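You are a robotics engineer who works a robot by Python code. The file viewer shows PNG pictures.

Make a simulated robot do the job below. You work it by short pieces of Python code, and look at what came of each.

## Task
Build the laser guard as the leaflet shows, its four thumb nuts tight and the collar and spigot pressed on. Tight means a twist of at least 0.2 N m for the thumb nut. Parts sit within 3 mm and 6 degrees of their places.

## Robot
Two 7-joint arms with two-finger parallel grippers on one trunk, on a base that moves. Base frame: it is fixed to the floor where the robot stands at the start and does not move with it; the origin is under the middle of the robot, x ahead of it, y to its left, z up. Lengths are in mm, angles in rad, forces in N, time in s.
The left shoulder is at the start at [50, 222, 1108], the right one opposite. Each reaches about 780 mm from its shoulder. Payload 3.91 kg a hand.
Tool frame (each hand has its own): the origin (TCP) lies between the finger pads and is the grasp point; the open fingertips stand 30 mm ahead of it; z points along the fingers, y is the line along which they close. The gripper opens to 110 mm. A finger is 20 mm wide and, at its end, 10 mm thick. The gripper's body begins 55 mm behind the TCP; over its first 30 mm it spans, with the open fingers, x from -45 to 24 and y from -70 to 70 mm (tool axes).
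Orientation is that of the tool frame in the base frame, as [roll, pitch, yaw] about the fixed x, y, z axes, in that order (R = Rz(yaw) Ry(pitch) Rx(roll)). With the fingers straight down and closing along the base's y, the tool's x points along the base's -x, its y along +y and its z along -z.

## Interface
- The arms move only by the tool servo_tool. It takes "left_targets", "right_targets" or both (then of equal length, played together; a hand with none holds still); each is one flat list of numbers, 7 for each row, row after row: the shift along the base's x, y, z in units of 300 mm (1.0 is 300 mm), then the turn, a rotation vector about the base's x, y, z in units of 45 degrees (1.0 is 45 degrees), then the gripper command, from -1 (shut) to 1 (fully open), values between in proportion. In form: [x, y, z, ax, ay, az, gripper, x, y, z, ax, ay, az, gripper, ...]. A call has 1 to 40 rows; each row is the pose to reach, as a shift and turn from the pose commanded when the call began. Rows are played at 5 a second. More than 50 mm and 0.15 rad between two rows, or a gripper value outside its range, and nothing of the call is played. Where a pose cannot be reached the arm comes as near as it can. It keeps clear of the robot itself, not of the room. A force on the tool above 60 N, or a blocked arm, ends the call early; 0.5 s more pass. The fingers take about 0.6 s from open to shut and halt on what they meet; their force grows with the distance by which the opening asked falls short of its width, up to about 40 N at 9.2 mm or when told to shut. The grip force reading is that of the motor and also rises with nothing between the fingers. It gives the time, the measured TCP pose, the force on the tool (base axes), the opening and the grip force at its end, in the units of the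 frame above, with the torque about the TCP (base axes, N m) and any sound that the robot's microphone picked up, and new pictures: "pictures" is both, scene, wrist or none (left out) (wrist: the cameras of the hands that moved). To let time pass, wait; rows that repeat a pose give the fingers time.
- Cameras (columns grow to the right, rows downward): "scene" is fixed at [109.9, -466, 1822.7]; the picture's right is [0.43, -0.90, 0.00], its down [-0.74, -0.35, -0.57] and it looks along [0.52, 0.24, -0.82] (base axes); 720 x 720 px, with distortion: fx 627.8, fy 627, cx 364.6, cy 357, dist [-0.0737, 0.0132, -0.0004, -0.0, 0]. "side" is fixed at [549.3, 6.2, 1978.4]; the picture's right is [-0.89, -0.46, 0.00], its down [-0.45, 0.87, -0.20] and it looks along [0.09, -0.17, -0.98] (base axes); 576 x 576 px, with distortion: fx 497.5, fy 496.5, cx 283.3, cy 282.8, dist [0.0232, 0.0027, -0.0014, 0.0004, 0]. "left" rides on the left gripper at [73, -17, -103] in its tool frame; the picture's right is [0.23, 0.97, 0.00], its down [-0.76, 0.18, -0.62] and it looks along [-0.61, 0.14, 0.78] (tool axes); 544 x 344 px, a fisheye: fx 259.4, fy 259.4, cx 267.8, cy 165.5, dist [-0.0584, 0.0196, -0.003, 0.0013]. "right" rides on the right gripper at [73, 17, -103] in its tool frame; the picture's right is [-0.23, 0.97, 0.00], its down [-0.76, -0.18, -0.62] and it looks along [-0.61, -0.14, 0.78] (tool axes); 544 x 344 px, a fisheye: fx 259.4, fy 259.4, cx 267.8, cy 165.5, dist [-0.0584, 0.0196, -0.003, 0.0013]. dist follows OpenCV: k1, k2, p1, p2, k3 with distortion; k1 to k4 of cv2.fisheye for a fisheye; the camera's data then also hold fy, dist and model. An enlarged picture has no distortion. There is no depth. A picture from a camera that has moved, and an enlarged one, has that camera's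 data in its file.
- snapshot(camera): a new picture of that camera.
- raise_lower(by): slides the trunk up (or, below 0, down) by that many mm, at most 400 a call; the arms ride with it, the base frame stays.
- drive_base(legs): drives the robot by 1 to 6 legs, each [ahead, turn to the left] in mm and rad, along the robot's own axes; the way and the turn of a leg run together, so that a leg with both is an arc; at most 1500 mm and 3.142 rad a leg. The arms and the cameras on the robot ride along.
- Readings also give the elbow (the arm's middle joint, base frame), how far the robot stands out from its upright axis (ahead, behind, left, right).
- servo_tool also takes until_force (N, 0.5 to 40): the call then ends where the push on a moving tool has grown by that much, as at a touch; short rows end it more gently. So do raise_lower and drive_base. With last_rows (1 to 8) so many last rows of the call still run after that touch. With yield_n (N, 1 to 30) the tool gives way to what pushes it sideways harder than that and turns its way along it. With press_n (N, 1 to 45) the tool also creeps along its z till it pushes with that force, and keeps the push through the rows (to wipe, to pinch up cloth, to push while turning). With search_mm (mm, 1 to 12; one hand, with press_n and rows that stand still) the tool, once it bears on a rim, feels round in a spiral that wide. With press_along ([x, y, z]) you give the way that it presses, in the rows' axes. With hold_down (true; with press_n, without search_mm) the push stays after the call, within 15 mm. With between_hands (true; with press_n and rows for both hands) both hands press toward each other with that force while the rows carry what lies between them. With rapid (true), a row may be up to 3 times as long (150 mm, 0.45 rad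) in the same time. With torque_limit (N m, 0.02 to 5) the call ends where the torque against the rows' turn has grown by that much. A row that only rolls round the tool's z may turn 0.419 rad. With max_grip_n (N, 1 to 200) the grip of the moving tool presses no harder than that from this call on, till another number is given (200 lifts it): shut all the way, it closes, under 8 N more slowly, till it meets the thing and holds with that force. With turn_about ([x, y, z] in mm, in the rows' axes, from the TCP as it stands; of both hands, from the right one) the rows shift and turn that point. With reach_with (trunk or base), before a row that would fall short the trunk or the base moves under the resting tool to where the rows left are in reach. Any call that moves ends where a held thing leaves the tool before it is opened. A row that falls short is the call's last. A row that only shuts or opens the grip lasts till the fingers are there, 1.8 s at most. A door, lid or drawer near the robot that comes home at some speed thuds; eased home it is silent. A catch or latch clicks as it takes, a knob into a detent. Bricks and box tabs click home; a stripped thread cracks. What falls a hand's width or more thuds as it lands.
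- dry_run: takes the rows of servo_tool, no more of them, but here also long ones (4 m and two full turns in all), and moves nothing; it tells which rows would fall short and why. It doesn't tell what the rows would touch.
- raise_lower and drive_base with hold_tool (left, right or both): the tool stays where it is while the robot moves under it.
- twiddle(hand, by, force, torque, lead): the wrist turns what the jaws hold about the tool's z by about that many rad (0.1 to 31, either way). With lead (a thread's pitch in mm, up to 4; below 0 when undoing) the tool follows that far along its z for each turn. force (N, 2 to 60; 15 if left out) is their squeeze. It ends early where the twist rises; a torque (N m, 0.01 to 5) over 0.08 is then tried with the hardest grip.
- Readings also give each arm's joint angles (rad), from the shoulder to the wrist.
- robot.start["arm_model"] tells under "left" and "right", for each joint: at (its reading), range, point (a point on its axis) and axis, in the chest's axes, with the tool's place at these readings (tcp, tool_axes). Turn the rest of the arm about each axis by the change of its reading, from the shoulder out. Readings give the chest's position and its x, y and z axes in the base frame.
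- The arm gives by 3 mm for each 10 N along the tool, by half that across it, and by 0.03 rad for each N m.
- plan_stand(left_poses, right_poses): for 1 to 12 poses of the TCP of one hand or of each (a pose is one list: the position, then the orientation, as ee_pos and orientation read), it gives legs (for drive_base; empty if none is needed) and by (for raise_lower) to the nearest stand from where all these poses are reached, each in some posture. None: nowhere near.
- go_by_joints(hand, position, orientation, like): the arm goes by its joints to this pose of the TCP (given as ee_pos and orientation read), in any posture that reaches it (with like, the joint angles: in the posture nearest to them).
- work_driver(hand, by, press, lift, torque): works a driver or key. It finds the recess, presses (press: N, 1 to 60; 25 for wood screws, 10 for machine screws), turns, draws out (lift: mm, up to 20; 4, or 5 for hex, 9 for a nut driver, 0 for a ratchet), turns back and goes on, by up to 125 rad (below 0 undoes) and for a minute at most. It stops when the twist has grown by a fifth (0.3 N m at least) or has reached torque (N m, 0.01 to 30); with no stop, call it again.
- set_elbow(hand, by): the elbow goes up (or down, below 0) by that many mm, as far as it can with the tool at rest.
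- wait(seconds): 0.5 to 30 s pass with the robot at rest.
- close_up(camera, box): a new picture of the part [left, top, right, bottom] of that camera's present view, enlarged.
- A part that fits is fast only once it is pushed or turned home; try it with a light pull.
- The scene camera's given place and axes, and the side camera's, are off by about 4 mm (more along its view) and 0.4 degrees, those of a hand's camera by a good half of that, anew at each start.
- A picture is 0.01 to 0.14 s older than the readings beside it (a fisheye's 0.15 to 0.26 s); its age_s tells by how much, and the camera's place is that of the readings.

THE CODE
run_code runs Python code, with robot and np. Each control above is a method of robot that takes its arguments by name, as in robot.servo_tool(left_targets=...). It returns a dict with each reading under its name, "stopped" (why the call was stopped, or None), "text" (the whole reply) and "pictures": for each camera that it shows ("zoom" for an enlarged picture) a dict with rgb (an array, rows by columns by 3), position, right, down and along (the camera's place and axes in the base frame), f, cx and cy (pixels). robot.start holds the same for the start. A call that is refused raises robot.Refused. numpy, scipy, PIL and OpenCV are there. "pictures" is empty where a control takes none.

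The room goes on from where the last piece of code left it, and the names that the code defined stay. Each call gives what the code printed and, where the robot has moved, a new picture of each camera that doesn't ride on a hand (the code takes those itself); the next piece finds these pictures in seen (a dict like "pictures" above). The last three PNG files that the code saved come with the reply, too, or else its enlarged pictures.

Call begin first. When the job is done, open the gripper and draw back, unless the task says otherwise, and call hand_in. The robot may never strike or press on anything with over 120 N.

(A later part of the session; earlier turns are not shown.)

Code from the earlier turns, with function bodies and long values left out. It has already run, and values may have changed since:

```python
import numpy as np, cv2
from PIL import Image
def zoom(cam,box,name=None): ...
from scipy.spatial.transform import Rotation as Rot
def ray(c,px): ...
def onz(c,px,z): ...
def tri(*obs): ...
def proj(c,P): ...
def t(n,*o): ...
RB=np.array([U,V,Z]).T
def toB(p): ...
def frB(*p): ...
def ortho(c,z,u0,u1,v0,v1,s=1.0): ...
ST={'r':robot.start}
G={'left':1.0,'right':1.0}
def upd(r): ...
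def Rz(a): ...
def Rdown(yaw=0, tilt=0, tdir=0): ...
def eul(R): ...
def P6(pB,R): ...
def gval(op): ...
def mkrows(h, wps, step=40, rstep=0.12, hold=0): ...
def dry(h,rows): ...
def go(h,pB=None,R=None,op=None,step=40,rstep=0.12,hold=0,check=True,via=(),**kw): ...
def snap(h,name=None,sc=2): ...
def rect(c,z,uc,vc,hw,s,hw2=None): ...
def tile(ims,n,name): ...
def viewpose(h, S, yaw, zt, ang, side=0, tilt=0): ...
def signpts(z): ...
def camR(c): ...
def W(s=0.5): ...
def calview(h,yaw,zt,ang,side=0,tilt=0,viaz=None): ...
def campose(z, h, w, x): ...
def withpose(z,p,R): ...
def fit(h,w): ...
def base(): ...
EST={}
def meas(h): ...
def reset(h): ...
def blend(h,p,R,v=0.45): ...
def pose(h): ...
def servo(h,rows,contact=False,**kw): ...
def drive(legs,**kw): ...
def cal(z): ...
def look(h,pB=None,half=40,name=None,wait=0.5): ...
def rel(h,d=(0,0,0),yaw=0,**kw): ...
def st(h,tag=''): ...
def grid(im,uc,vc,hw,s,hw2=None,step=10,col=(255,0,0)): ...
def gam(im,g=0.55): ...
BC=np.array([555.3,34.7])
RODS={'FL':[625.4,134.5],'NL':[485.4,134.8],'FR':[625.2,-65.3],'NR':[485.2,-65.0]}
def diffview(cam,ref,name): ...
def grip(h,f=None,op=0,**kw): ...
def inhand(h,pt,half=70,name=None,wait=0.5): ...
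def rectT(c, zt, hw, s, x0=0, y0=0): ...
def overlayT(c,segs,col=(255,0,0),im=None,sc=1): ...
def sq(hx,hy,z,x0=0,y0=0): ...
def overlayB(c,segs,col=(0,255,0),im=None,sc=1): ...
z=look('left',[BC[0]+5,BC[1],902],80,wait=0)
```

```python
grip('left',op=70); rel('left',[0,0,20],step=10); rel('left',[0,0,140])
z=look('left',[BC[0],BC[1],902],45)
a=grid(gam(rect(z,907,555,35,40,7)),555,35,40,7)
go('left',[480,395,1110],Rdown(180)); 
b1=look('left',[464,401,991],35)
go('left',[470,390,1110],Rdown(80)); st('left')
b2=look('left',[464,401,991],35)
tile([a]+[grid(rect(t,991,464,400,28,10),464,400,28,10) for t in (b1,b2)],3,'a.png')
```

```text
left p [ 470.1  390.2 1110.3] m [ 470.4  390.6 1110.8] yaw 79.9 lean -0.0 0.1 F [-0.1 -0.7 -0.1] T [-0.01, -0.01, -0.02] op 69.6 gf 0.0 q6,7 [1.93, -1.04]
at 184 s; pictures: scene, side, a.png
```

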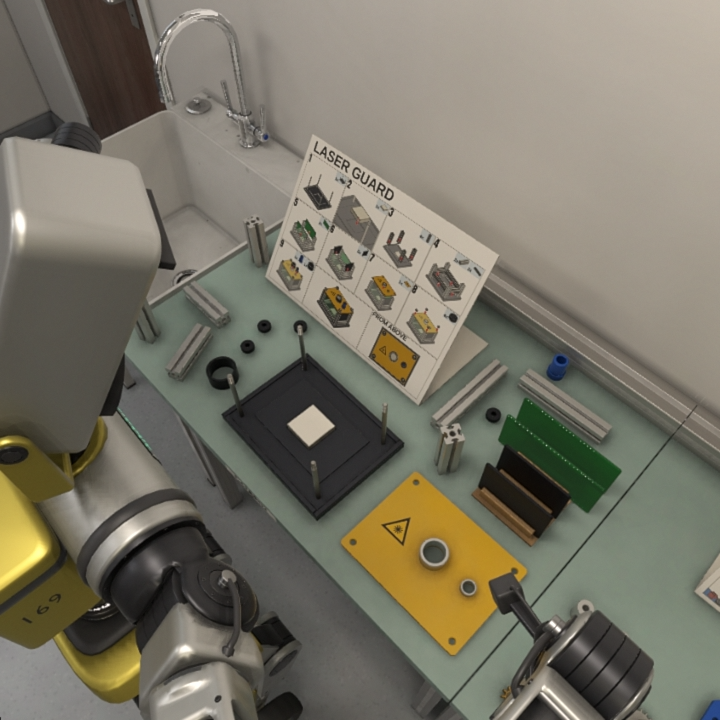

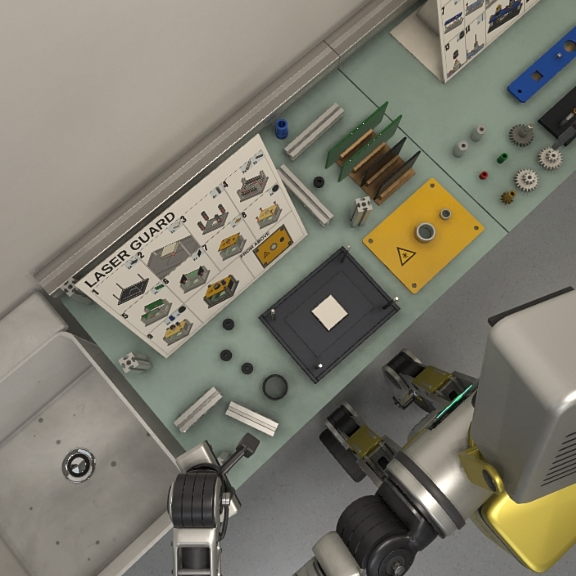

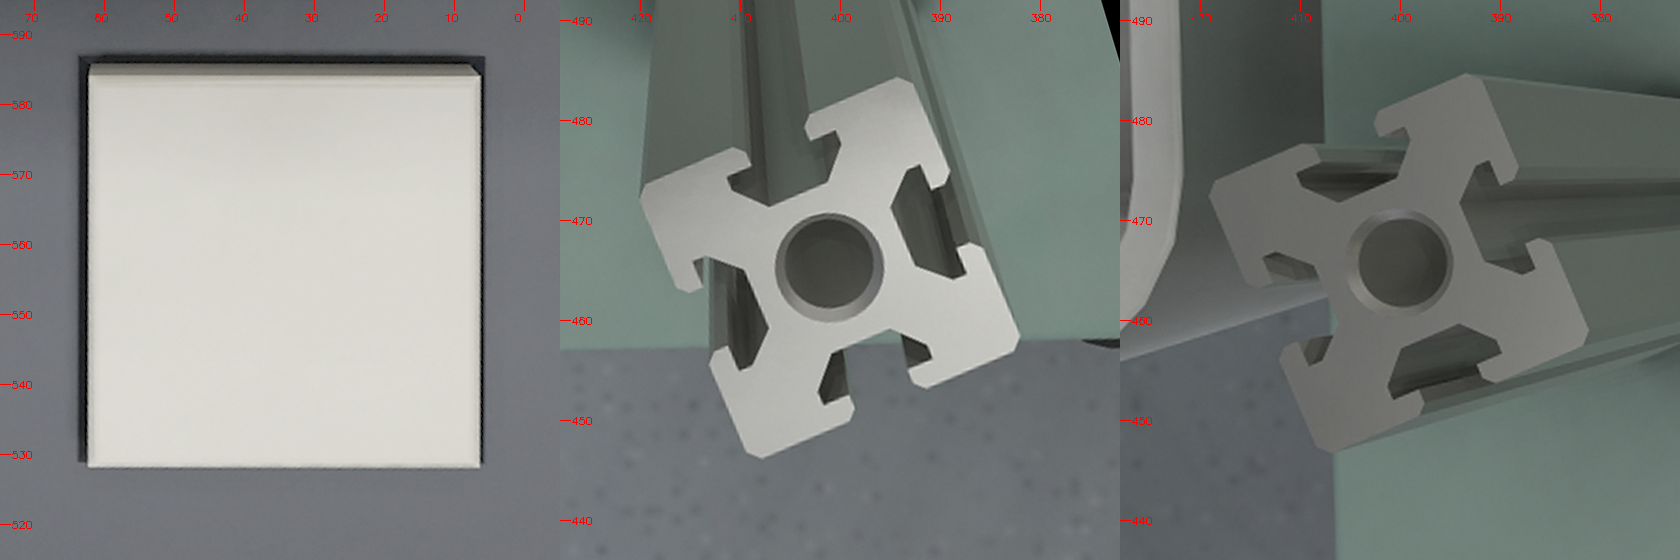

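```python
from scipy.ndimage import map_coordinates, gaussian_filter
pp=np.array([(648,185),(733,147),(747,152),(751,166),(731,175),(728,185),(769,207),(828,182),(840,142),(836,130),(811,141),(805,126),(809,114),(897,77),(913,84)],float)
q=np.c_[-(pp[:,1]-267),-(pp[:,0]-829)]/10; a=np.radians(-23.4); q=q@np.array([[np.cos(a),np.sin(a)],[-np.sin(a),np.cos(a)]]); print(q.T)
side=np.array([(15,13.6),(15,4.5),(14,3.5),(12.4,3.5),(12.4,6),(11.4,6.2),(7.9,3.2),(7.9,-3.2),(11.4,-6.2),(12.4,-6),(12.4,-3.5),(14,-3.5),(15,-4.5),(15,-13.6)])
def r2(a): a=np.radians(a); return np.array([[np.cos(a),-np.sin(a)],[np.sin(a),np.cos(a)]])
PROF=np.vstack([side@r2(-90*k).T for k in range(4)]); PROF=np.vstack([PROF,PROF[:1]])
def circ(r,n=48,a0=0,a1=360): a=np.radians(np.linspace(a0,a1,n+1)); return np.c_[r*np.cos(a),r*np.sin(a)]
POST=[PROF,circ(5.4)]
def samp(polys,ds=0.5):
    P=[];N=[]
    for pl in polys:
        for a,b in zip(pl[:-1],pl[1:]):
            l=np.linalg.norm(b-a); n=max(1,int(l/ds)); d=(b-a)/l
            for i in range(n): P.append(a+(b-a)*(i+.5)/n); N.append([-d[1],d[0]])
    return np.array(P),np.array(N)
def planeimg(c,frame,z,x0,y0,hw,s):
    # image indexed [i along x, j along y] of a plane in bench ('B') or tool ('T') frame
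    xs=x0-hw+np.arange(int(2*hw*s))/s; ys=y0-hw+np.arange(int(2*hw*s))/s
    XX,YY=np.meshgrid(xs,ys,indexing='ij'); P=np.stack([XX,YY,np.full_like(XX,z)],-1).reshape(-1,3)
    P=P@RB.T if frame=='B' else P@c['tR'].T+c['tp']
    px=proj(c,P).reshape(len(xs),len(ys),2).astype(np.float32)
    return cv2.remap(c['rgb'],px[...,0],px[...,1],cv2.INTER_CUBIC,borderMode=cv2.BORDER_REPLICATE)
def fit2(c,polys,z,x0,y0,a0=0,rng=3,arng=4,frame='B',s=8,cap=12,g=0.6,ds=0.5):
    P,N=samp(polys,ds); hw=np.abs(np.linalg.norm(P,axis=1)).max()+rng+4
    im=planeimg(c,frame,z,x0,y0,hw,s); f=255*(im.astype(np.float32)/255)**g
    def grads(sig):
        gx=np.stack([gaussian_filter(f[...,k],sig,order=(1,0)) for k in range(3)],-1); gy=np.stack([gaussian_filter(f[...,k],sig,order=(0,1)) for k in range(3)],-1); return gx,gy
    def score(gx,gy,dx,dy,a):
        R=r2(a); Q=P@R.T; n=N@R.T
        I=((Q[None,:,0]+np.atleast_1d(dx)[:,None]+hw)*s).astype(np.float32); J=((Q[None,:,1]+np.atleast_1d(dy)[:,None]+hw)*s).astype(np.float32)
        v=cv2.remap(gx,J,I,cv2.INTER_LINEAR)*n[None,:,0:1]+cv2.remap(gy,J,I,cv2.INTER_LINEAR)*n[None,:,1:2]
        return np.log1p(np.linalg.norm(v,axis=2)/cap*4).mean(1)
    best=(0,0,a0)
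    for sig,r,stp,ar,ast in ((2.2,rng,0.3,arng,1.0),(1.3,0.5,0.1,min(arng,1.0),0.25),(1.3,0.12,0.04,min(arng,0.25),0.05)):
        gx,gy=grads(sig); d=np.arange(-r,r+1e-6,stp); DX,DY=np.meshgrid(best[0]+d,best[1]+d); DX=DX.ravel();DY=DY.ravel(); bs=-1; b0=best
        for a in b0[2]+np.arange(-ar,ar+1e-6,ast):
            sc=score(gx,gy,DX,DY,a); k=sc.argmax()
            if sc[k]>bs: bs=sc[k]; best=(DX[k],DY[k],a)
    vis=f.astype(np.uint8).copy()
    for pl in polys:
        Q=(pl@r2(best[2]).T+[best[0]+hw,best[1]+hw])*s
        cv2.polylines(vis,[np.round(Q[:,::-1]*16).astype(np.int32)],False,(255,0,0),1,cv2.LINE_AA,4)
    vis=vis[::-1,::-1] if frame=='B' else vis[::-1]
    return np.array([x0+best[0],y0+best[1],best[2]]),float(bs),np.ascontiguousarray(vis)
def show(ims,name='a.png',h=450):
    Image.fromarray(np.hstack([cv2.resize(i,(int(i.shape[1]*h/i.shape[0]),h),interpolation=cv2.INTER_AREA if i.shape[0]>h else cv2.INTER_CUBIC) for i in ims])).save(name)
ims=[]
for b in (b1,b2):
    x,s_,v=fit2(b,POST,990.5,465,400,23); print(x,s_); ims.append(v)
go('left',[465.4,400.6,1040],Rdown(113.4),op=60); 
b3=look('left',[465,400,990.5],55); st('left')
x,s_,v=fit2(b3,POST,990.5,465,400,23); print(x,s_); ims.append(v)
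for zz in (987,989,990.5,992,994): print(zz,fit2(b3,POST,zz,465,400,23)[:2])
show(ims)
```

```text
[[ 14.7  14.8  13.8  12.4  12.3  11.5   7.9   7.8  11.   12.3  12.3  13.9  14.8  14.7  13.5]
 [ 13.4   4.    3.    3.1   5.3   6.    3.1  -3.3  -6.   -6.1  -3.4  -3.4  -4.2 -13.8 -15. ]]
[465.  401.   23.1] 2.305923879247772
[465.6 400.3  23.2] 1.500009716652951
 left p [ 464.9  400.9 1039.5] m [ 464.1  401.6 1040.2] yaw 113.3 lean -0.0 -0.1 F [ 0.7  0.1 -0.3] T [-0.0, -0.02, 0.01] op 59.5 gf 0.1 q6,7 [1.74, -0.55]
[465.3 400.4  23.1] 1.4731513933675955
987 (array([464.3, 401.8,  23.3]), 1.2501502036608114)
989 (array([464.8, 401. ,  23.2]), 1.5546876197795159)
990.5 (array([465.3, 400.4,  23.1]), 1.4731513933675955)
992 (array([465.8, 399.8,  22.9]), 1.1779752646619623)
994 (array([466.5, 399.1,  22.1]), 0.838858444208599)
at 186 s; pictures: scene, side, a.png
```

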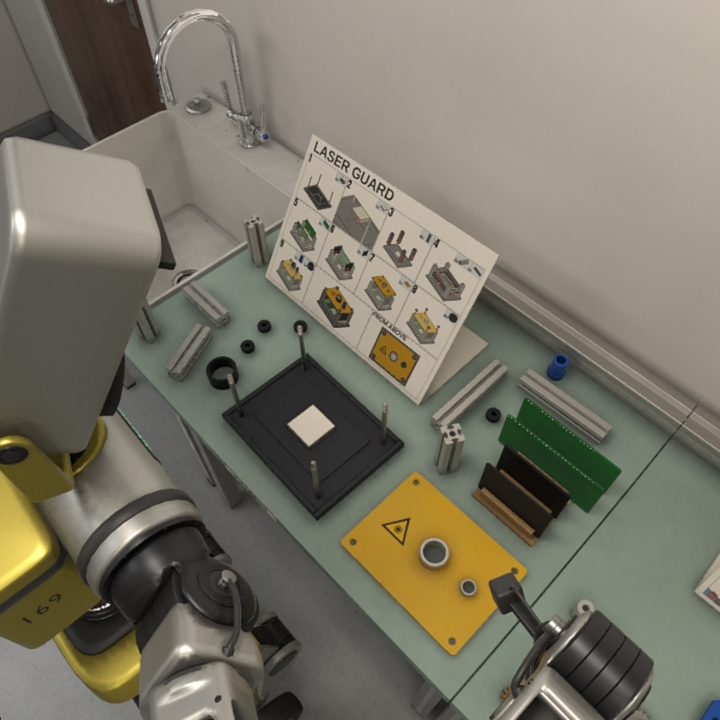

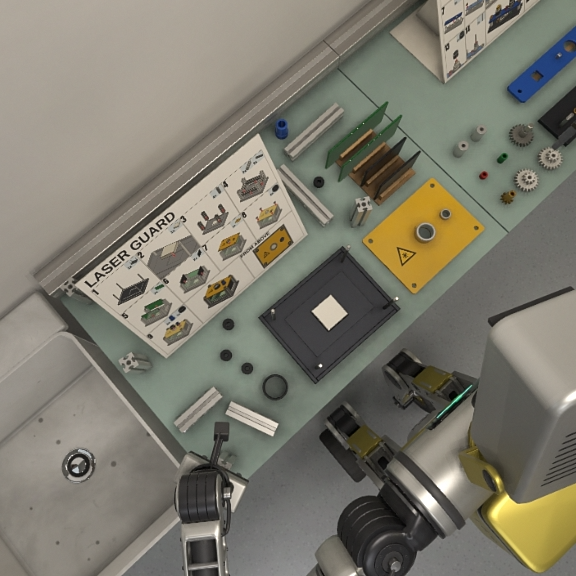

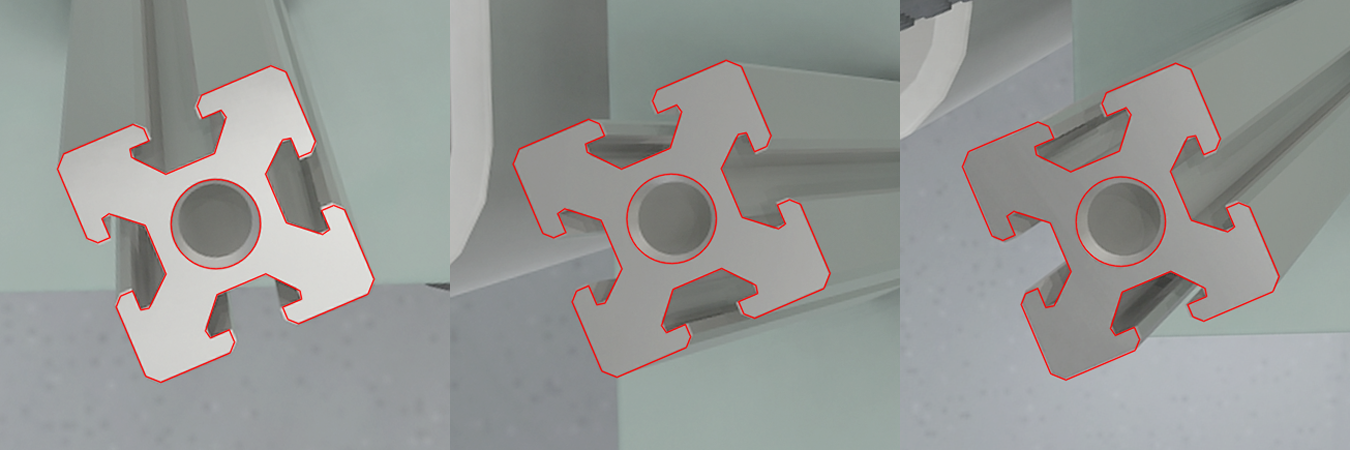

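```python
side=np.array([(15,13.7),(15,4.2),(14,3.2),(12.4,3.2),(12.4,5.9),(11.2,6.05),(7.9,3.2),(7.9,-3.2),(11.2,-6.05),(12.4,-5.9),(12.4,-3.2),(14,-3.2),(15,-4.2),(15,-13.7)])
PROF=np.vstack([side@r2(-90*k).T for k in range(4)]); PROF=np.vstack([PROF,PROF[:1]]); POST=[PROF,circ(5.4)]
ZT=880.2
def postcheck(h,top=-14,name='a.png'):
    z=inhand(h,[5,0,top+15],75)
    res=[(fit2(z,POST,zz,0,0,0,frame='T',rng=2.5,arng=2),zz) for zz in np.arange(top-1.5,top+1.6,0.75)]
    (x,s_,v),zz=max(res,key=lambda r:r[0][1]); print('top in tool',x,'z',zz,'score %.2f'%s_)
    z2=inhand(h,[15,0,top+95],35,wait=0)
    P=np.c_[PROF@r2(x[2]).T+x[:2],np.full(len(PROF),zz+110)]
    sel=[k for k in range(len(P)) if PROF[k,0]>13.5]
    segs=[[P[k],P[k]-[0,0,40]] for k in sel]+[P[:2],P[12:15]]
    show([v,overlayT(z2,segs,sc=2)],name,700); return x,zz,z2
go('left',[465.1,400.7,976],Rdown(113.15),step=10,until_force=6); st('left')
grip('left',30); W(); st('left','grip')
rel('left',[0,0,20],step=7); go('left',[480,330,1150],Rdown(135),via=[([465,400,1060],None)],step=30); st('left')
xin,zin,z2=postcheck('left')
```

```text
left p [465.2 400.5 976.3] m [465.3 400.  977.1] yaw 113.2 lean -0.0 -0.1 F [-0.4  0.4  0.1] T [-0.04, -0.01, -0.02] op 59.5 gf 0.1 q6,7 [1.54, -0.56]
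grip left p [465.2 400.5 976.3] m [465.2 400.  977. ] yaw 113.2 lean -0.0 -0.1 F [ 0.1 -1.   0.2] T [0.01, 0.01, 0.0] op 29.5 gf 28.2 q6,7 [1.54, -0.56]
 left p [ 480.3  329.6 1150.4] m [ 480.8  328.9 1151.2] yaw 135.0 lean 0.1 0.1 F [-0.8  0.6 -1.7] T [0.0, -0.01, -0.03] op 29.5 gf 27.8 q6,7 [1.89, 0.18]
top in tool [-0.  -0.4  0.1] z -13.25 score 2.06
at 194 s; pictures: scene, side, a.png
```

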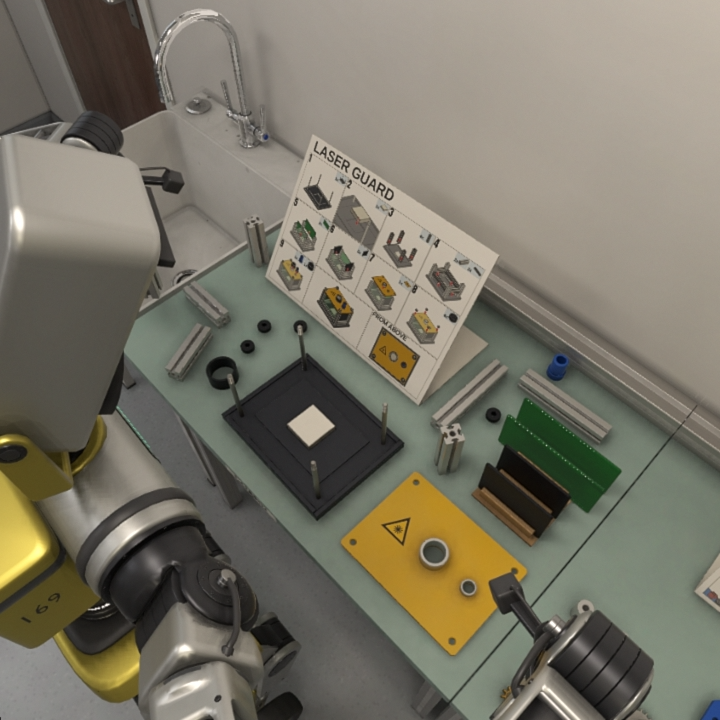

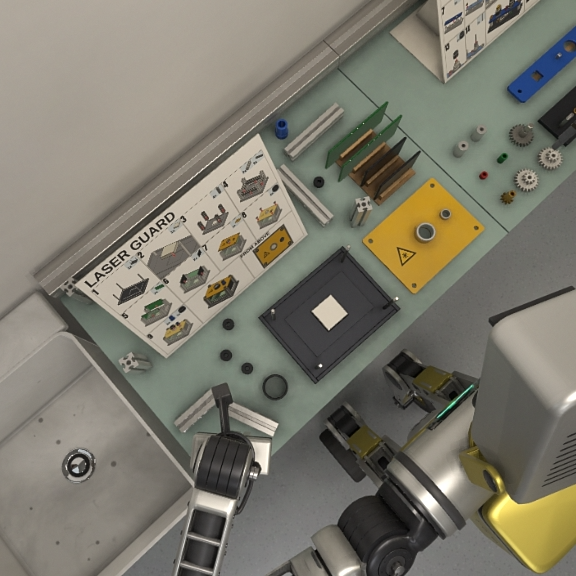

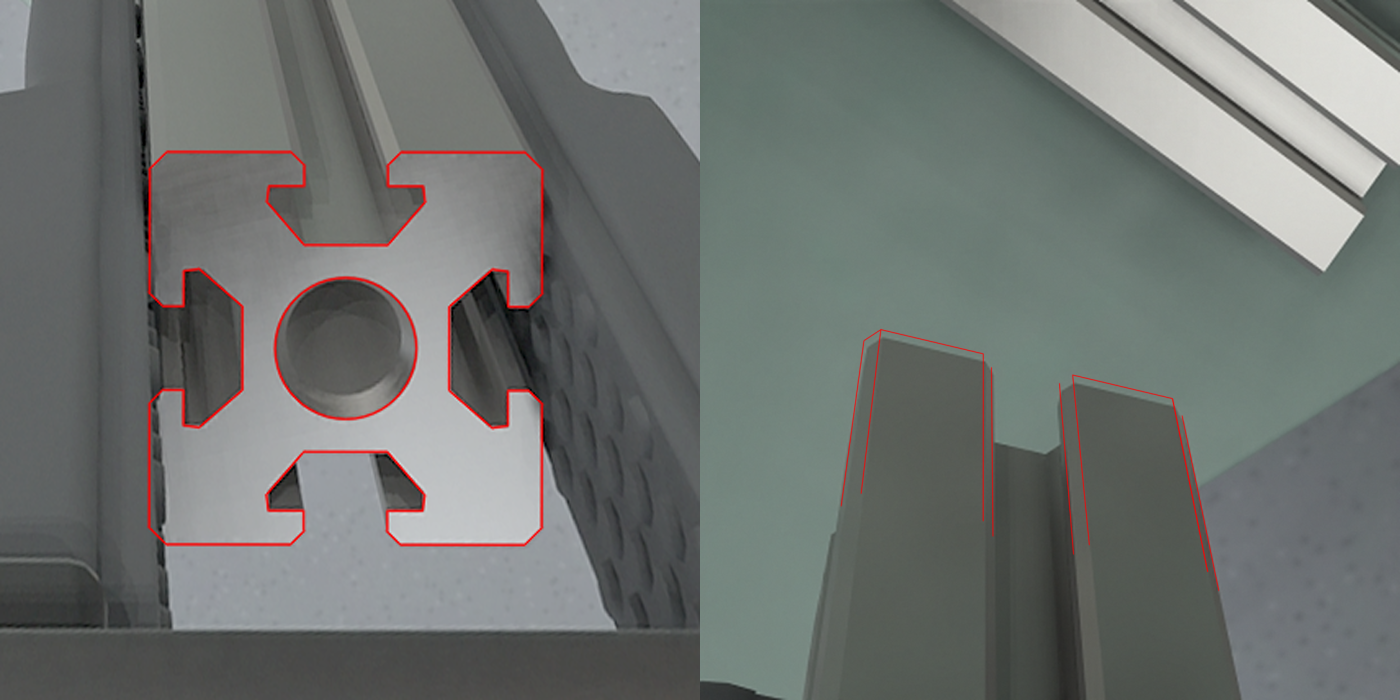

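```python
ZR=1018.5
def rodlook(h,k,yaw,ztcp,off=24):
    R=Rdown(yaw); xb=(RB.T@R)[:2,0]
    go(h,list(np.array(RODS[k])-off*xb)+[ztcp],R,step=25)
    z=look(h,RODS[k]+[ZR],30)
    x,s_,v=fit2(z,[circ(2.7)],ZR,*RODS[k],arng=0,rng=3,s=14); print('rod',k,x[:2],'score %.2f'%s_,'was',RODS[k]); return x[:2],z,v
go('left',[461,135,1150],Rdown(179.9),step=30)
xr,z,v=rodlook('left','NL',179.9,1126); st('left'); show([z['rgb'],v])
```

```text
rod NL [486.8 134.2] score 1.19 was [485.4, 134.8]
 left p [ 461.   134.6 1126. ] m [ 461.9  133.5 1127. ] yaw 179.9 lean 0.0 0.1 F [-0.7 -1.  -0.1] T [0.01, -0.01, 0.03] op 29.5 gf 27.9 q6,7 [1.4, 1.57]
at 197 s; pictures: scene, side, a.png
```

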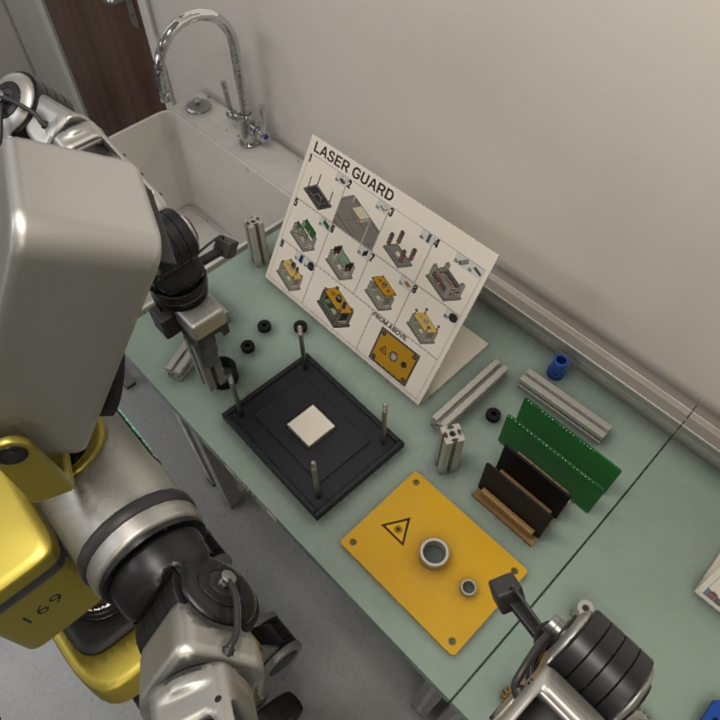

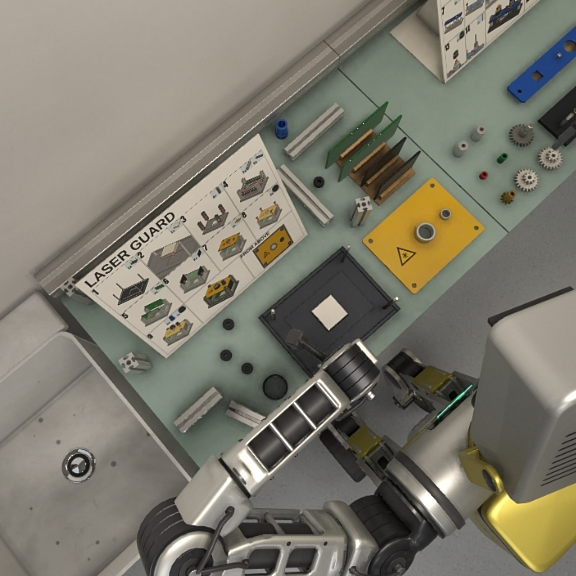

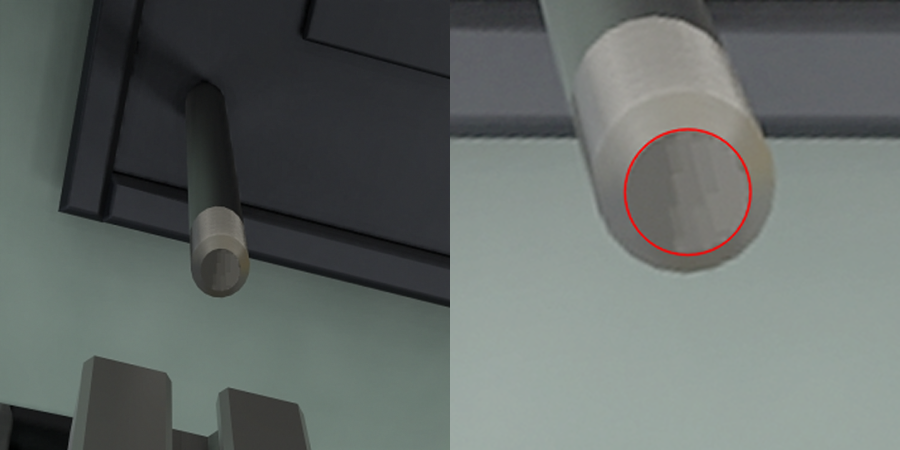

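```python
def FB(h): return RB.T@np.array(ST['r'][h+'_ft_force'])
def down(h,d,step=3,f=5):
    r=rel(h,[0,0,-d],step=step,until_force=f,contact=True,check=False); s=r['stopped']; W(); st(h,'down'); return s
def servo(h,rows,contact=False,**kw):
    r=upd(robot.servo_tool(**{h+'_targets':[float(x) for row in rows for x in row]},**kw)); G[h]=rows[-1][6]
    extra=[l for l in r['text'].split('\n') if l!=r['stopped'] and not any(l.startswith(k) for k in ('clock','left_','right_','trunk travel','robot x','stands out','chest ','left joints allow','right joints allow'))]
    if r['stopped'] or extra: print('  !!',(r['stopped'] or '')[:100],'of %d rows'%len(rows),extra)
    if r['stopped'] or any(k in kw for k in ('press_n','yield_n','reach_with','turn_about')): reset(h)
    else:
        e=EST[h]; L=np.array(rows[-1]); e['p']=e['p']+L[:3]*300; e['R']=Rot.from_rotvec(L[3:6]*np.pi/4).as_matrix()@e['R']
        e['var']+=0.02+0.0006*np.linalg.norm(L[:3]*300)+0.05*np.linalg.norm(L[3:6])
        if not contact: blend(h,*meas(h))
    return r
go('left',[487.2,134.0,1120],Rdown(179.9),step=10); W(); st('left')
s=down('left',18,step=1.5,f=4)
if not s: s=down('left',50,step=4,f=5)
```

```text
left p [ 487.4  134.2 1120.2] m [ 487.7  134.9 1120.8] yaw 179.9 lean 0.1 -0.0 F [-0.4 -0.4 -1.3] T [-0.0, -0.04, 0.01] op 29.5 gf 28.1 q6,7 [1.41, 1.51]
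down left p [ 487.4  134.2 1102.2] m [ 487.8  135.1 1102.2] yaw 179.9 lean 0.1 -0.0 F [-0.3 -0.4 -1.8] T [-0.01, 0.01, 0.0] op 29.5 gf 27.9 q6,7 [1.37, 1.53]
down left p [ 487.4  134.2 1052.2] m [ 486.3  134.8 1052.7] yaw 179.9 lean 0.1 -0.0 F [ 0.3  0.3 -1.1] T [0.01, 0.0, -0.03] op 29.5 gf 28.3 q6,7 [1.27, 1.59]
at 205 s; pictures: scene, side
```

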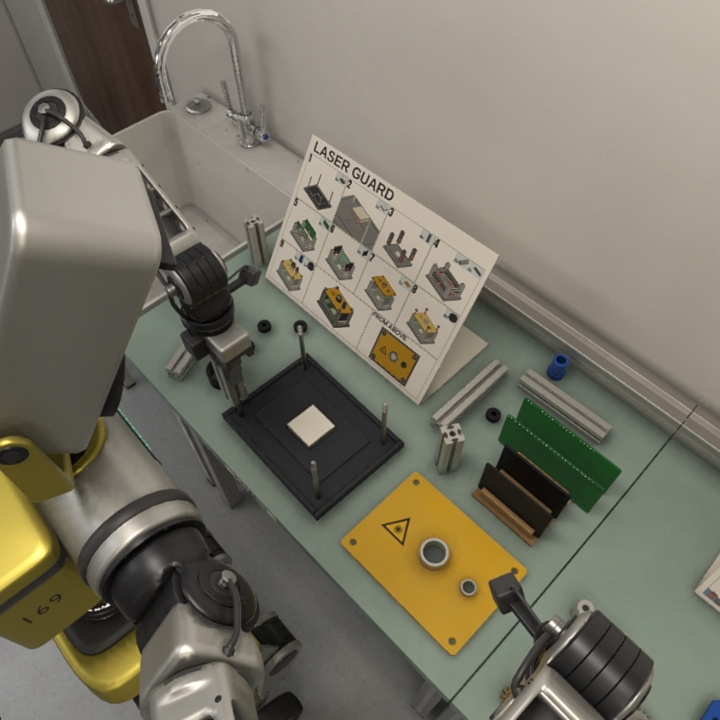

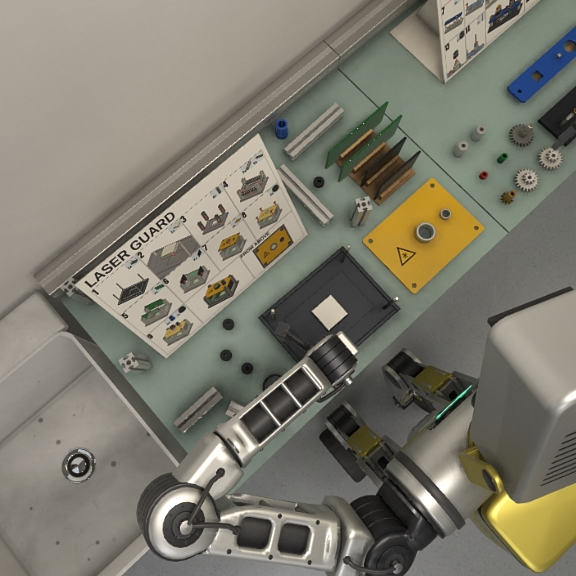

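```python
s=down('left',50,step=4,f=5)
if not s: s=down('left',16,step=1.2,f=7)
z=look('left',[490,135,897],45,wait=0); z2=look('left',[486,135,1005],70,wait=0); st('left')
show([gam(z['rgb']),z2['rgb']],h=600)
```

```text
down left p [ 487.4  134.2 1002.2] m [ 486.6  135.2 1002.7] yaw 179.9 lean 0.1 -0.0 F [-0.5 -0.2 -1.8] T [0.0, -0.03, -0.02] op 29.5 gf 28.3 q6,7 [1.18, 1.66]
  !! stopped in row 13 (left hand): the force on the tool changed by as much as was asked; the commanded  of 14 rows []
down left p [487.5 134.9 991.4] m [487.5 134.9 991.4] yaw 179.9 lean 0.3 0.1 F [0.2 0.4 0.3] T [0.04, 0.01, -0.04] op 29.5 gf 28.2 q6,7 [1.17, 1.68]
 left p [486.8 135.6 990.7] m [487.5 134.9 991.4] yaw 179.9 lean 0.3 0.0 F [0.2 0.4 0.3] T [0.04, 0.01, -0.04] op 29.5 gf 28.2 q6,7 [1.17, 1.68]
at 212 s; pictures: scene, side, a.png
```

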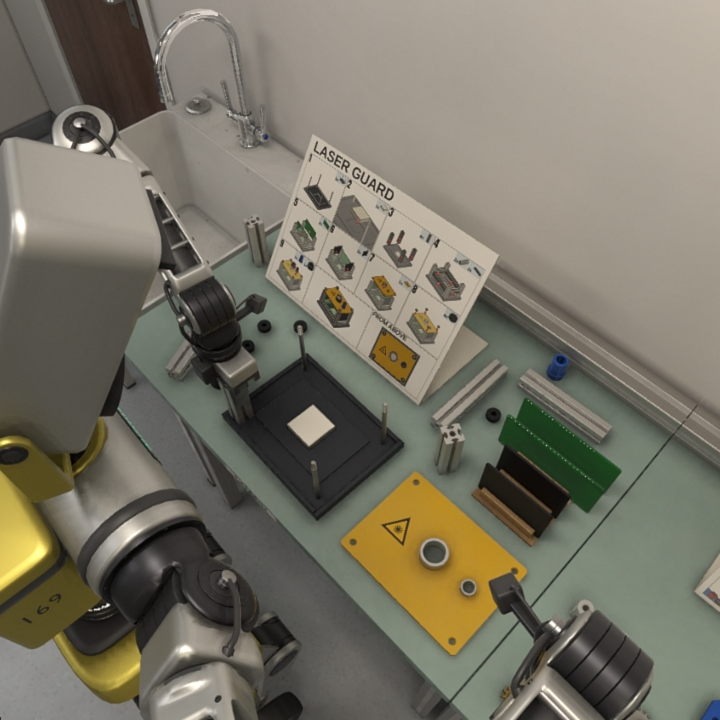

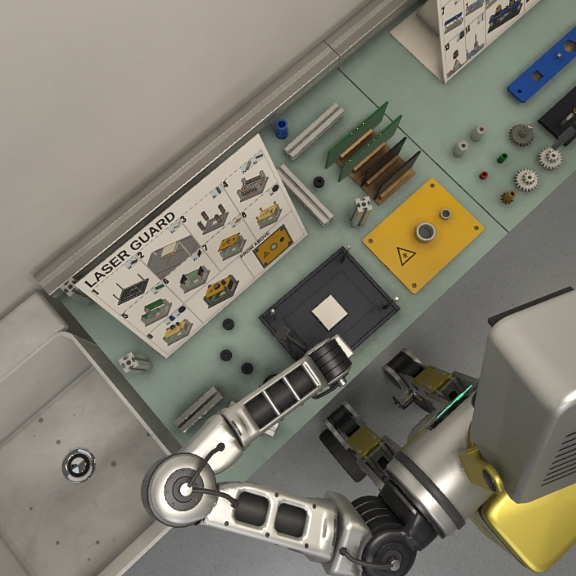

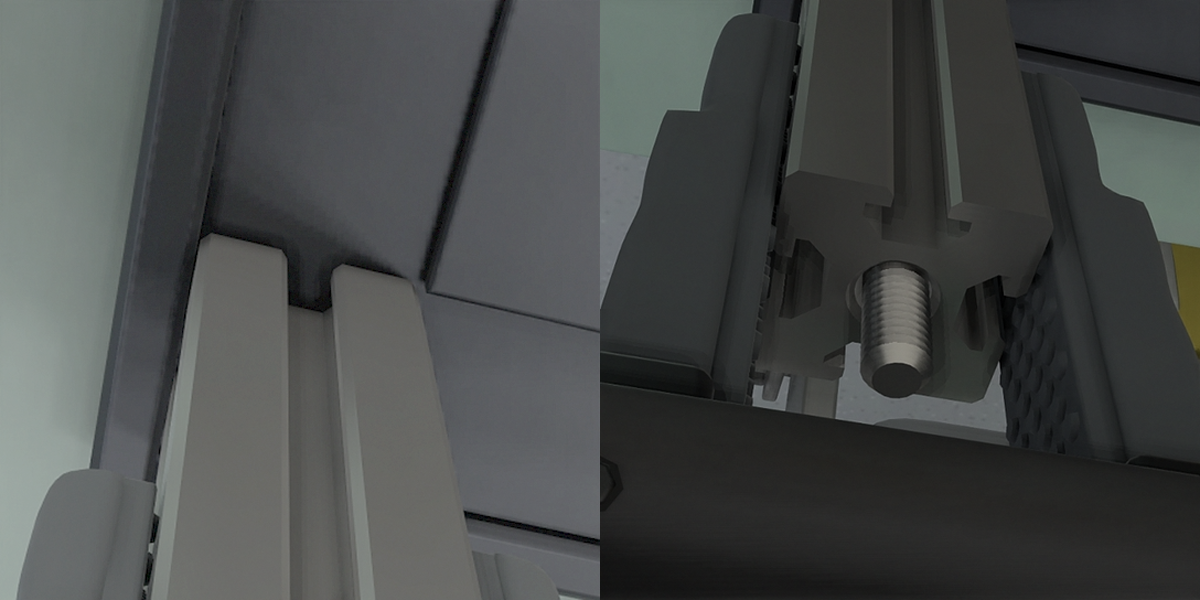

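```python
grip('left',op=60); rel('left',[0,0,30],step=10); rel('left',[0,0,70])
go('left',[725,414,1090],Rdown(110))
b=look('left',[736,414,990],40); st('left')
xa,s_,v=fit2(b,POST,990.2,736.5,414,20,rng=4,arng=12); print(xa,s_); show([b['rgb'],v])
```

```text
left p [ 724.6  413.8 1089.8] m [ 724.2  413.3 1090.9] yaw 110.1 lean -0.1 0.1 F [ 0.2 -0.1  0.8] T [0.04, 0.01, 0.0] op 59.7 gf 0.0 q6,7 [1.61, -0.94]
[736.4 413.9  32.9] 0.4177783987464679
at 218 s; pictures: scene, side, a.png
```

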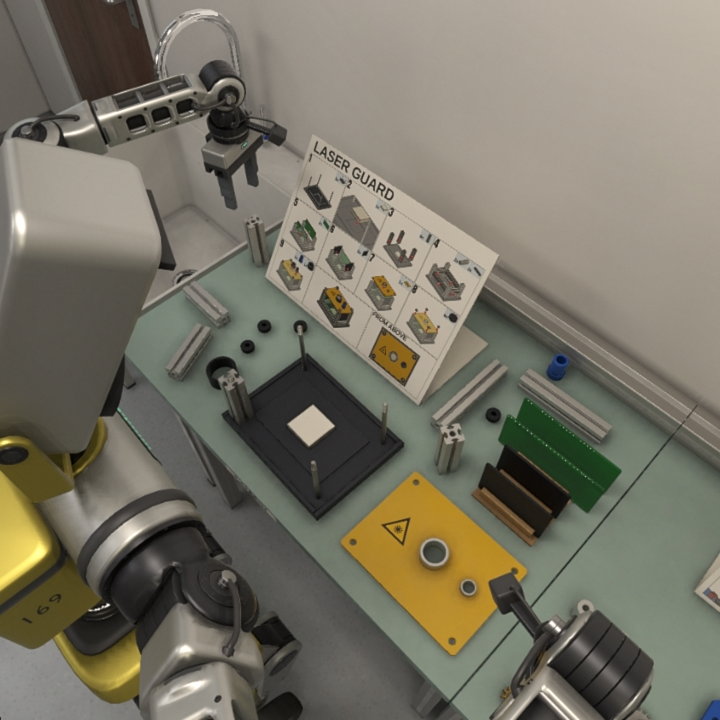

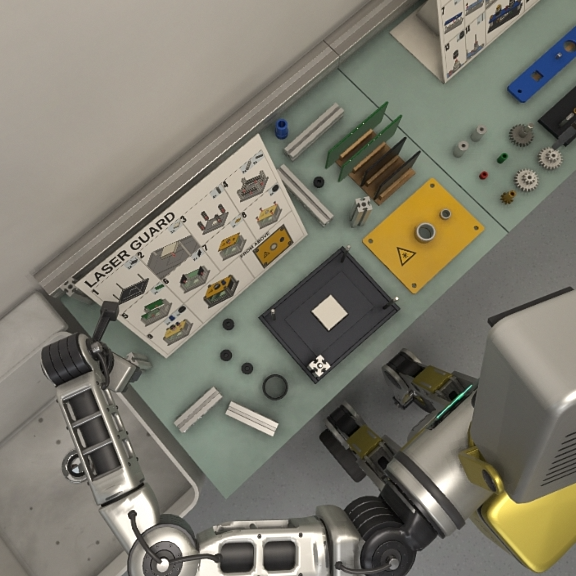

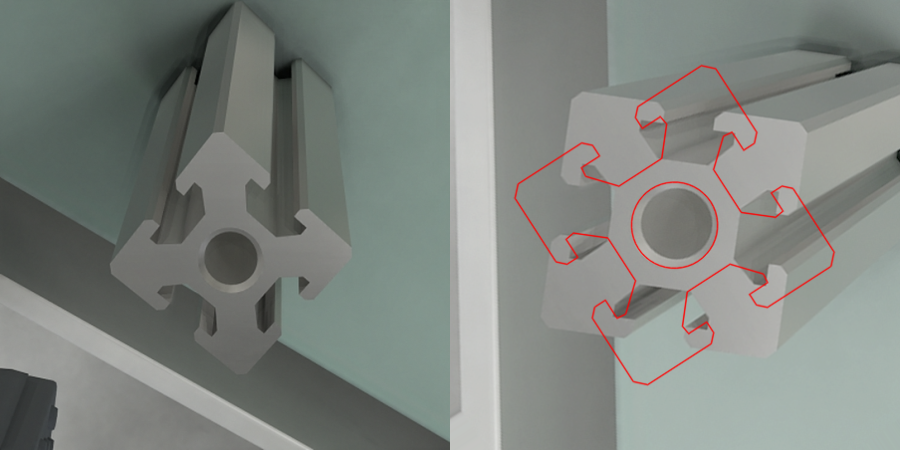

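```python
xa,s_,v=fit2(b,POST,990.2,736.5,414,-8,rng=2,arng=5); print(xa,s_)
go('left',[xa[0],xa[1],1090],Rdown(180+xa[2]),op=50)
go('left',[xa[0],xa[1],1035],Rdown(180+xa[2]),step=15)
b=look('left',[736,414,990],55); st('left')
xa,s_,v2=fit2(b,POST,990.2,*xa,rng=3,arng=3); print(xa,s_); show([v,v2])
```

```text
[736.4 414.   -8.1] 1.5377762803436112
 left p [ 736.5  414.4 1035.1] m [ 737.3  414.2 1036.5] yaw 172.0 lean 0.0 0.0 F [ 0.4  0.1 -0.7] T [-0.01, -0.0, 0.03] op 49.8 gf 0.1 q6,7 [1.48, 0.12]
[737.1 414.5  -8.2] 1.8687048571029847
at 222 s; pictures: scene, side, a.png
```

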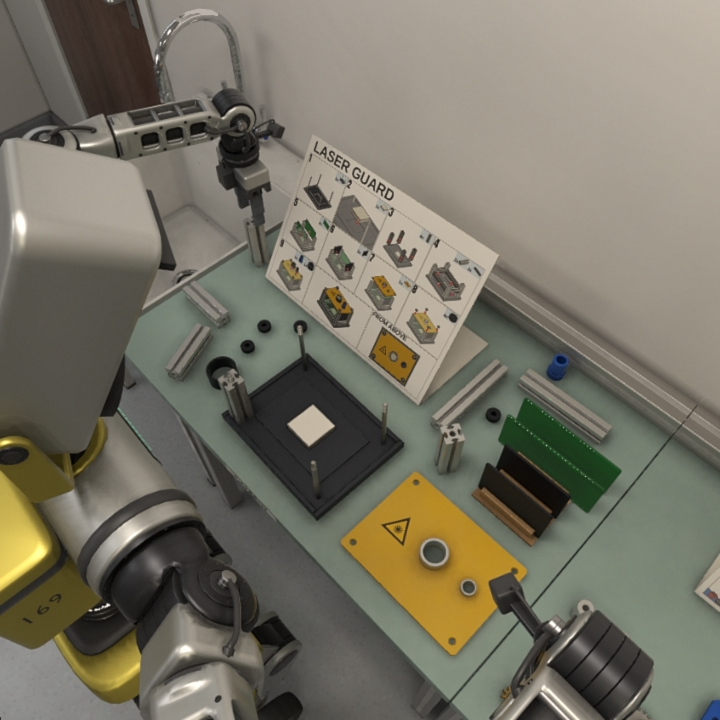

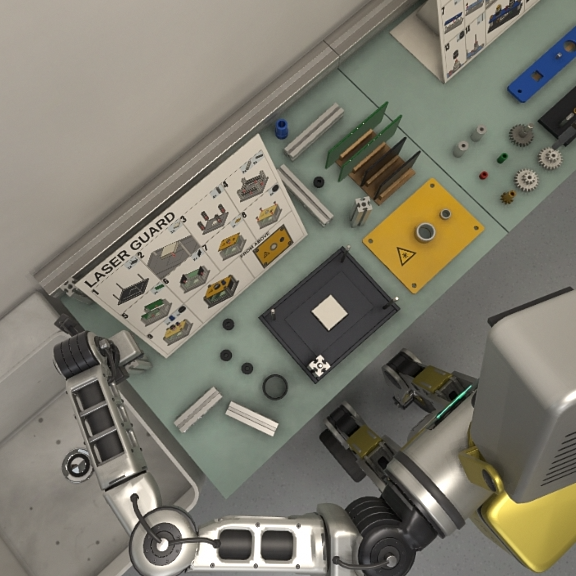

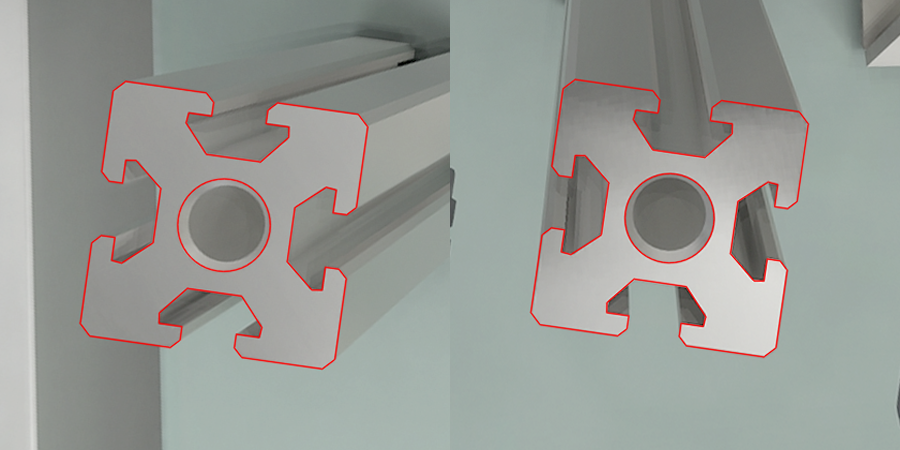

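```python
go('left',[736.9,414.4,976],Rdown(171.85),step=8,until_force=5); st('left')
grip('left',30); W(); st('left','grip')
rel('left',[0,0,20],step=7); go('left',[640,330,1150],Rdown(180),via=[([725,414,1080],None),([680,400,1150],None)],step=30); st('left')
xin,zin,z2=postcheck('left')
for k in ('FR','NR'):
    rows=mkrows('left',[(frB(RODS[k]+[1150]),Rdown(180),None),(frB(RODS[k]+[990]),Rdown(180),None)]); print(k,dry('left',rows)['text'])
```

```text
left p [737.1 414.5 976.2] m [737.5 415.  976.7] yaw 171.9 lean 0.0 0.0 F [-0.3  0.1 -0.2] T [0.02, 0.01, -0.01] op 49.8 gf 0.0 q6,7 [1.36, 0.12]
grip left p [737.1 414.5 976.2] m [737.5 414.6 976.7] yaw 171.9 lean 0.0 0.0 F [-0.2 -0.6  0.6] T [-0.01, 0.02, -0.01] op 29.7 gf 28.7 q6,7 [1.36, 0.12]
 left p [ 639.9  329.5 1150. ] m [ 639.7  328.8 1150.1] yaw 180.0 lean 0.0 0.0 F [ 0.3 -1.  -2.5] T [0.01, -0.03, -0.01] op 29.7 gf 29.1 q6,7 [1.71, 0.68]
top in tool [-0.2 -0.2  0. ] z -13.25 score 1.60
FR every row is in reach
NR every row is in reach
at 231 s; pictures: scene, side, a.png
```

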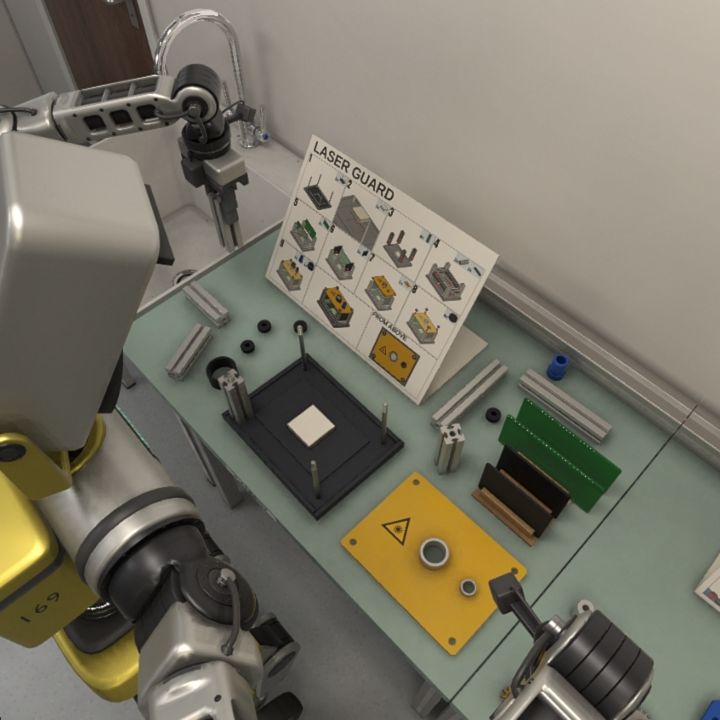

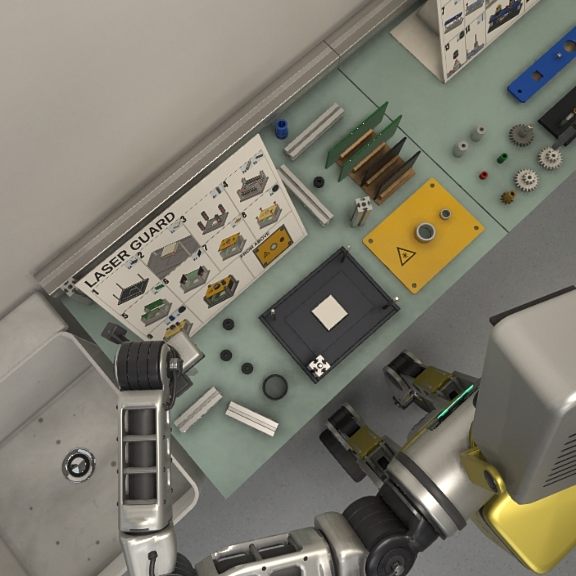

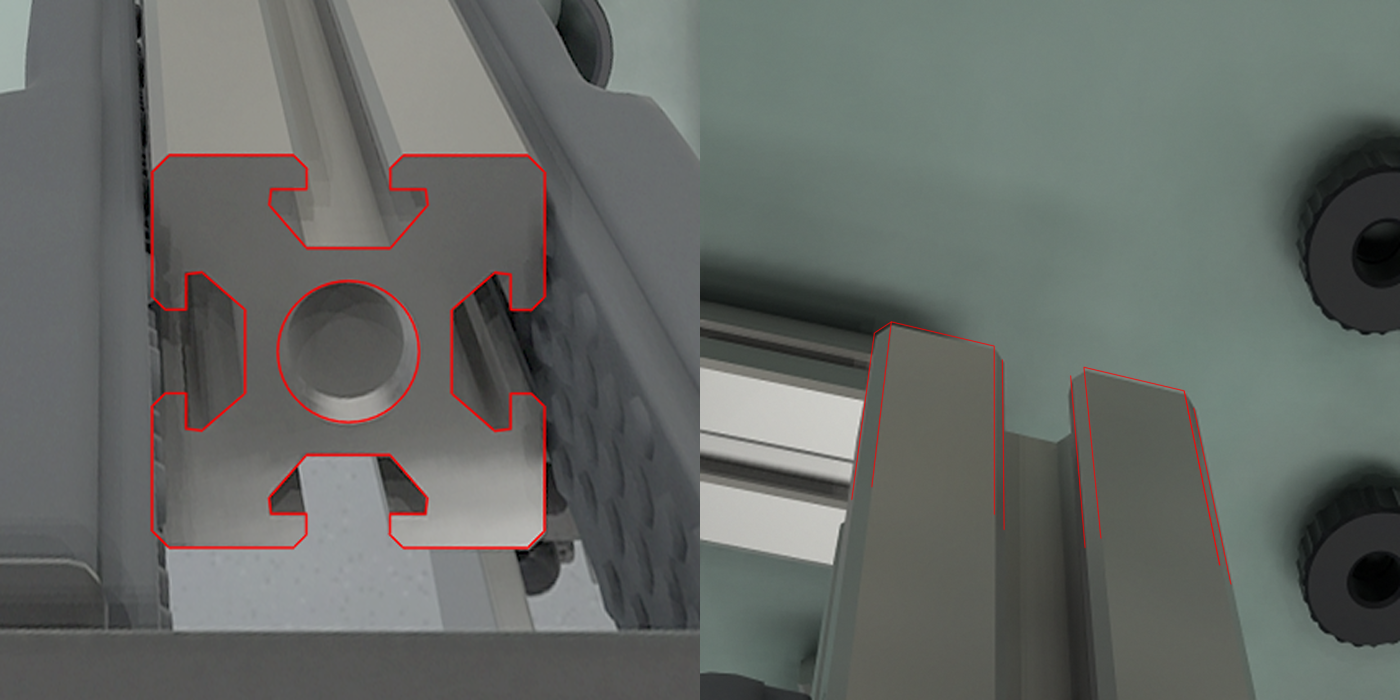

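```python
def putpost(h,k,yaw,offT,zb=96.7):
    xr,z,v=rodlook(h,k,yaw,ZR+zb+11)
    assert np.linalg.norm(xr-RODS[k])<2.8
    Rb=RB.T@Rdown(yaw); tgt=xr-(Rb@np.r_[offT,0])[:2]
    go(h,list(tgt)+[ZR+zb+5],Rdown(yaw),step=10); W(); st(h)
    s=down(h,18,step=1.5,f=4)
    if not s: s=down(h,100,step=4,f=5)
    if not s: s=down(h,16,step=1.2,f=7)
    p=toB(pose(h)[0]); z1=look(h,[p[0],p[1],897],45,wait=0); z2=look(h,[p[0],p[1],1005],70,wait=0); st(h)
    show([v,gam(z1['rgb']),z2['rgb']],h=500); RODS[k]=list(xr)
RODS['NL']=[486.6,134.5]
go('left',[601,-65,1150],Rdown(179.9),step=30)
putpost('left','FR',179.9,[-0.5,-0.2])
```

```text
rod FR [625.6 -65.6] score 1.10 was [625.2, -65.3]
 left p [ 626.3  -66.1 1120.3] m [ 626.6  -67.1 1121.1] yaw 179.9 lean 0.0 0.0 F [-0.4 -0.1 -1.8] T [0.01, 0.0, 0.01] op 29.7 gf 29.0 q6,7 [1.5, 1.27]
down left p [ 626.3  -66.1 1102.3] m [ 626.7  -66.3 1104.2] yaw 179.9 lean 0.0 0.0 F [-0.1 -0.5 -1. ] T [-0.04, 0.03, 0.0] op 29.6 gf 28.9 q6,7 [1.47, 1.28]
down left p [ 626.3  -66.1 1002.3] m [ 626.1  -66.2 1003.2] yaw 179.9 lean 0.0 0.0 F [ 1.1 -0.1 -1.4] T [-0.01, 0.01, -0.02] op 29.6 gf 28.5 q6,7 [1.29, 1.33]
  !! stopped in row 14 (left hand): the force on the tool changed by as much as was asked; the commanded  of 14 rows []
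down left p [626.6 -65.2 990.5] m [626.6 -65.2 990.5] yaw 179.9 lean 0.0 0.0 F [-0.4  0.1 -0.9] T [0.0, -0.01, 0.0] op 29.6 gf 29.0 q6,7 [1.27, 1.33]
 left p [626.4 -65.  990.3] m [626.6 -65.2 990.5] yaw 179.9 lean 0.0 -0.0 F [-0.4  0.1 -0.9] T [0.0, -0.01, 0.0] op 29.6 gf 29.0 q6,7 [1.27, 1.33]
at 250 s; pictures: scene, side, a.png
```

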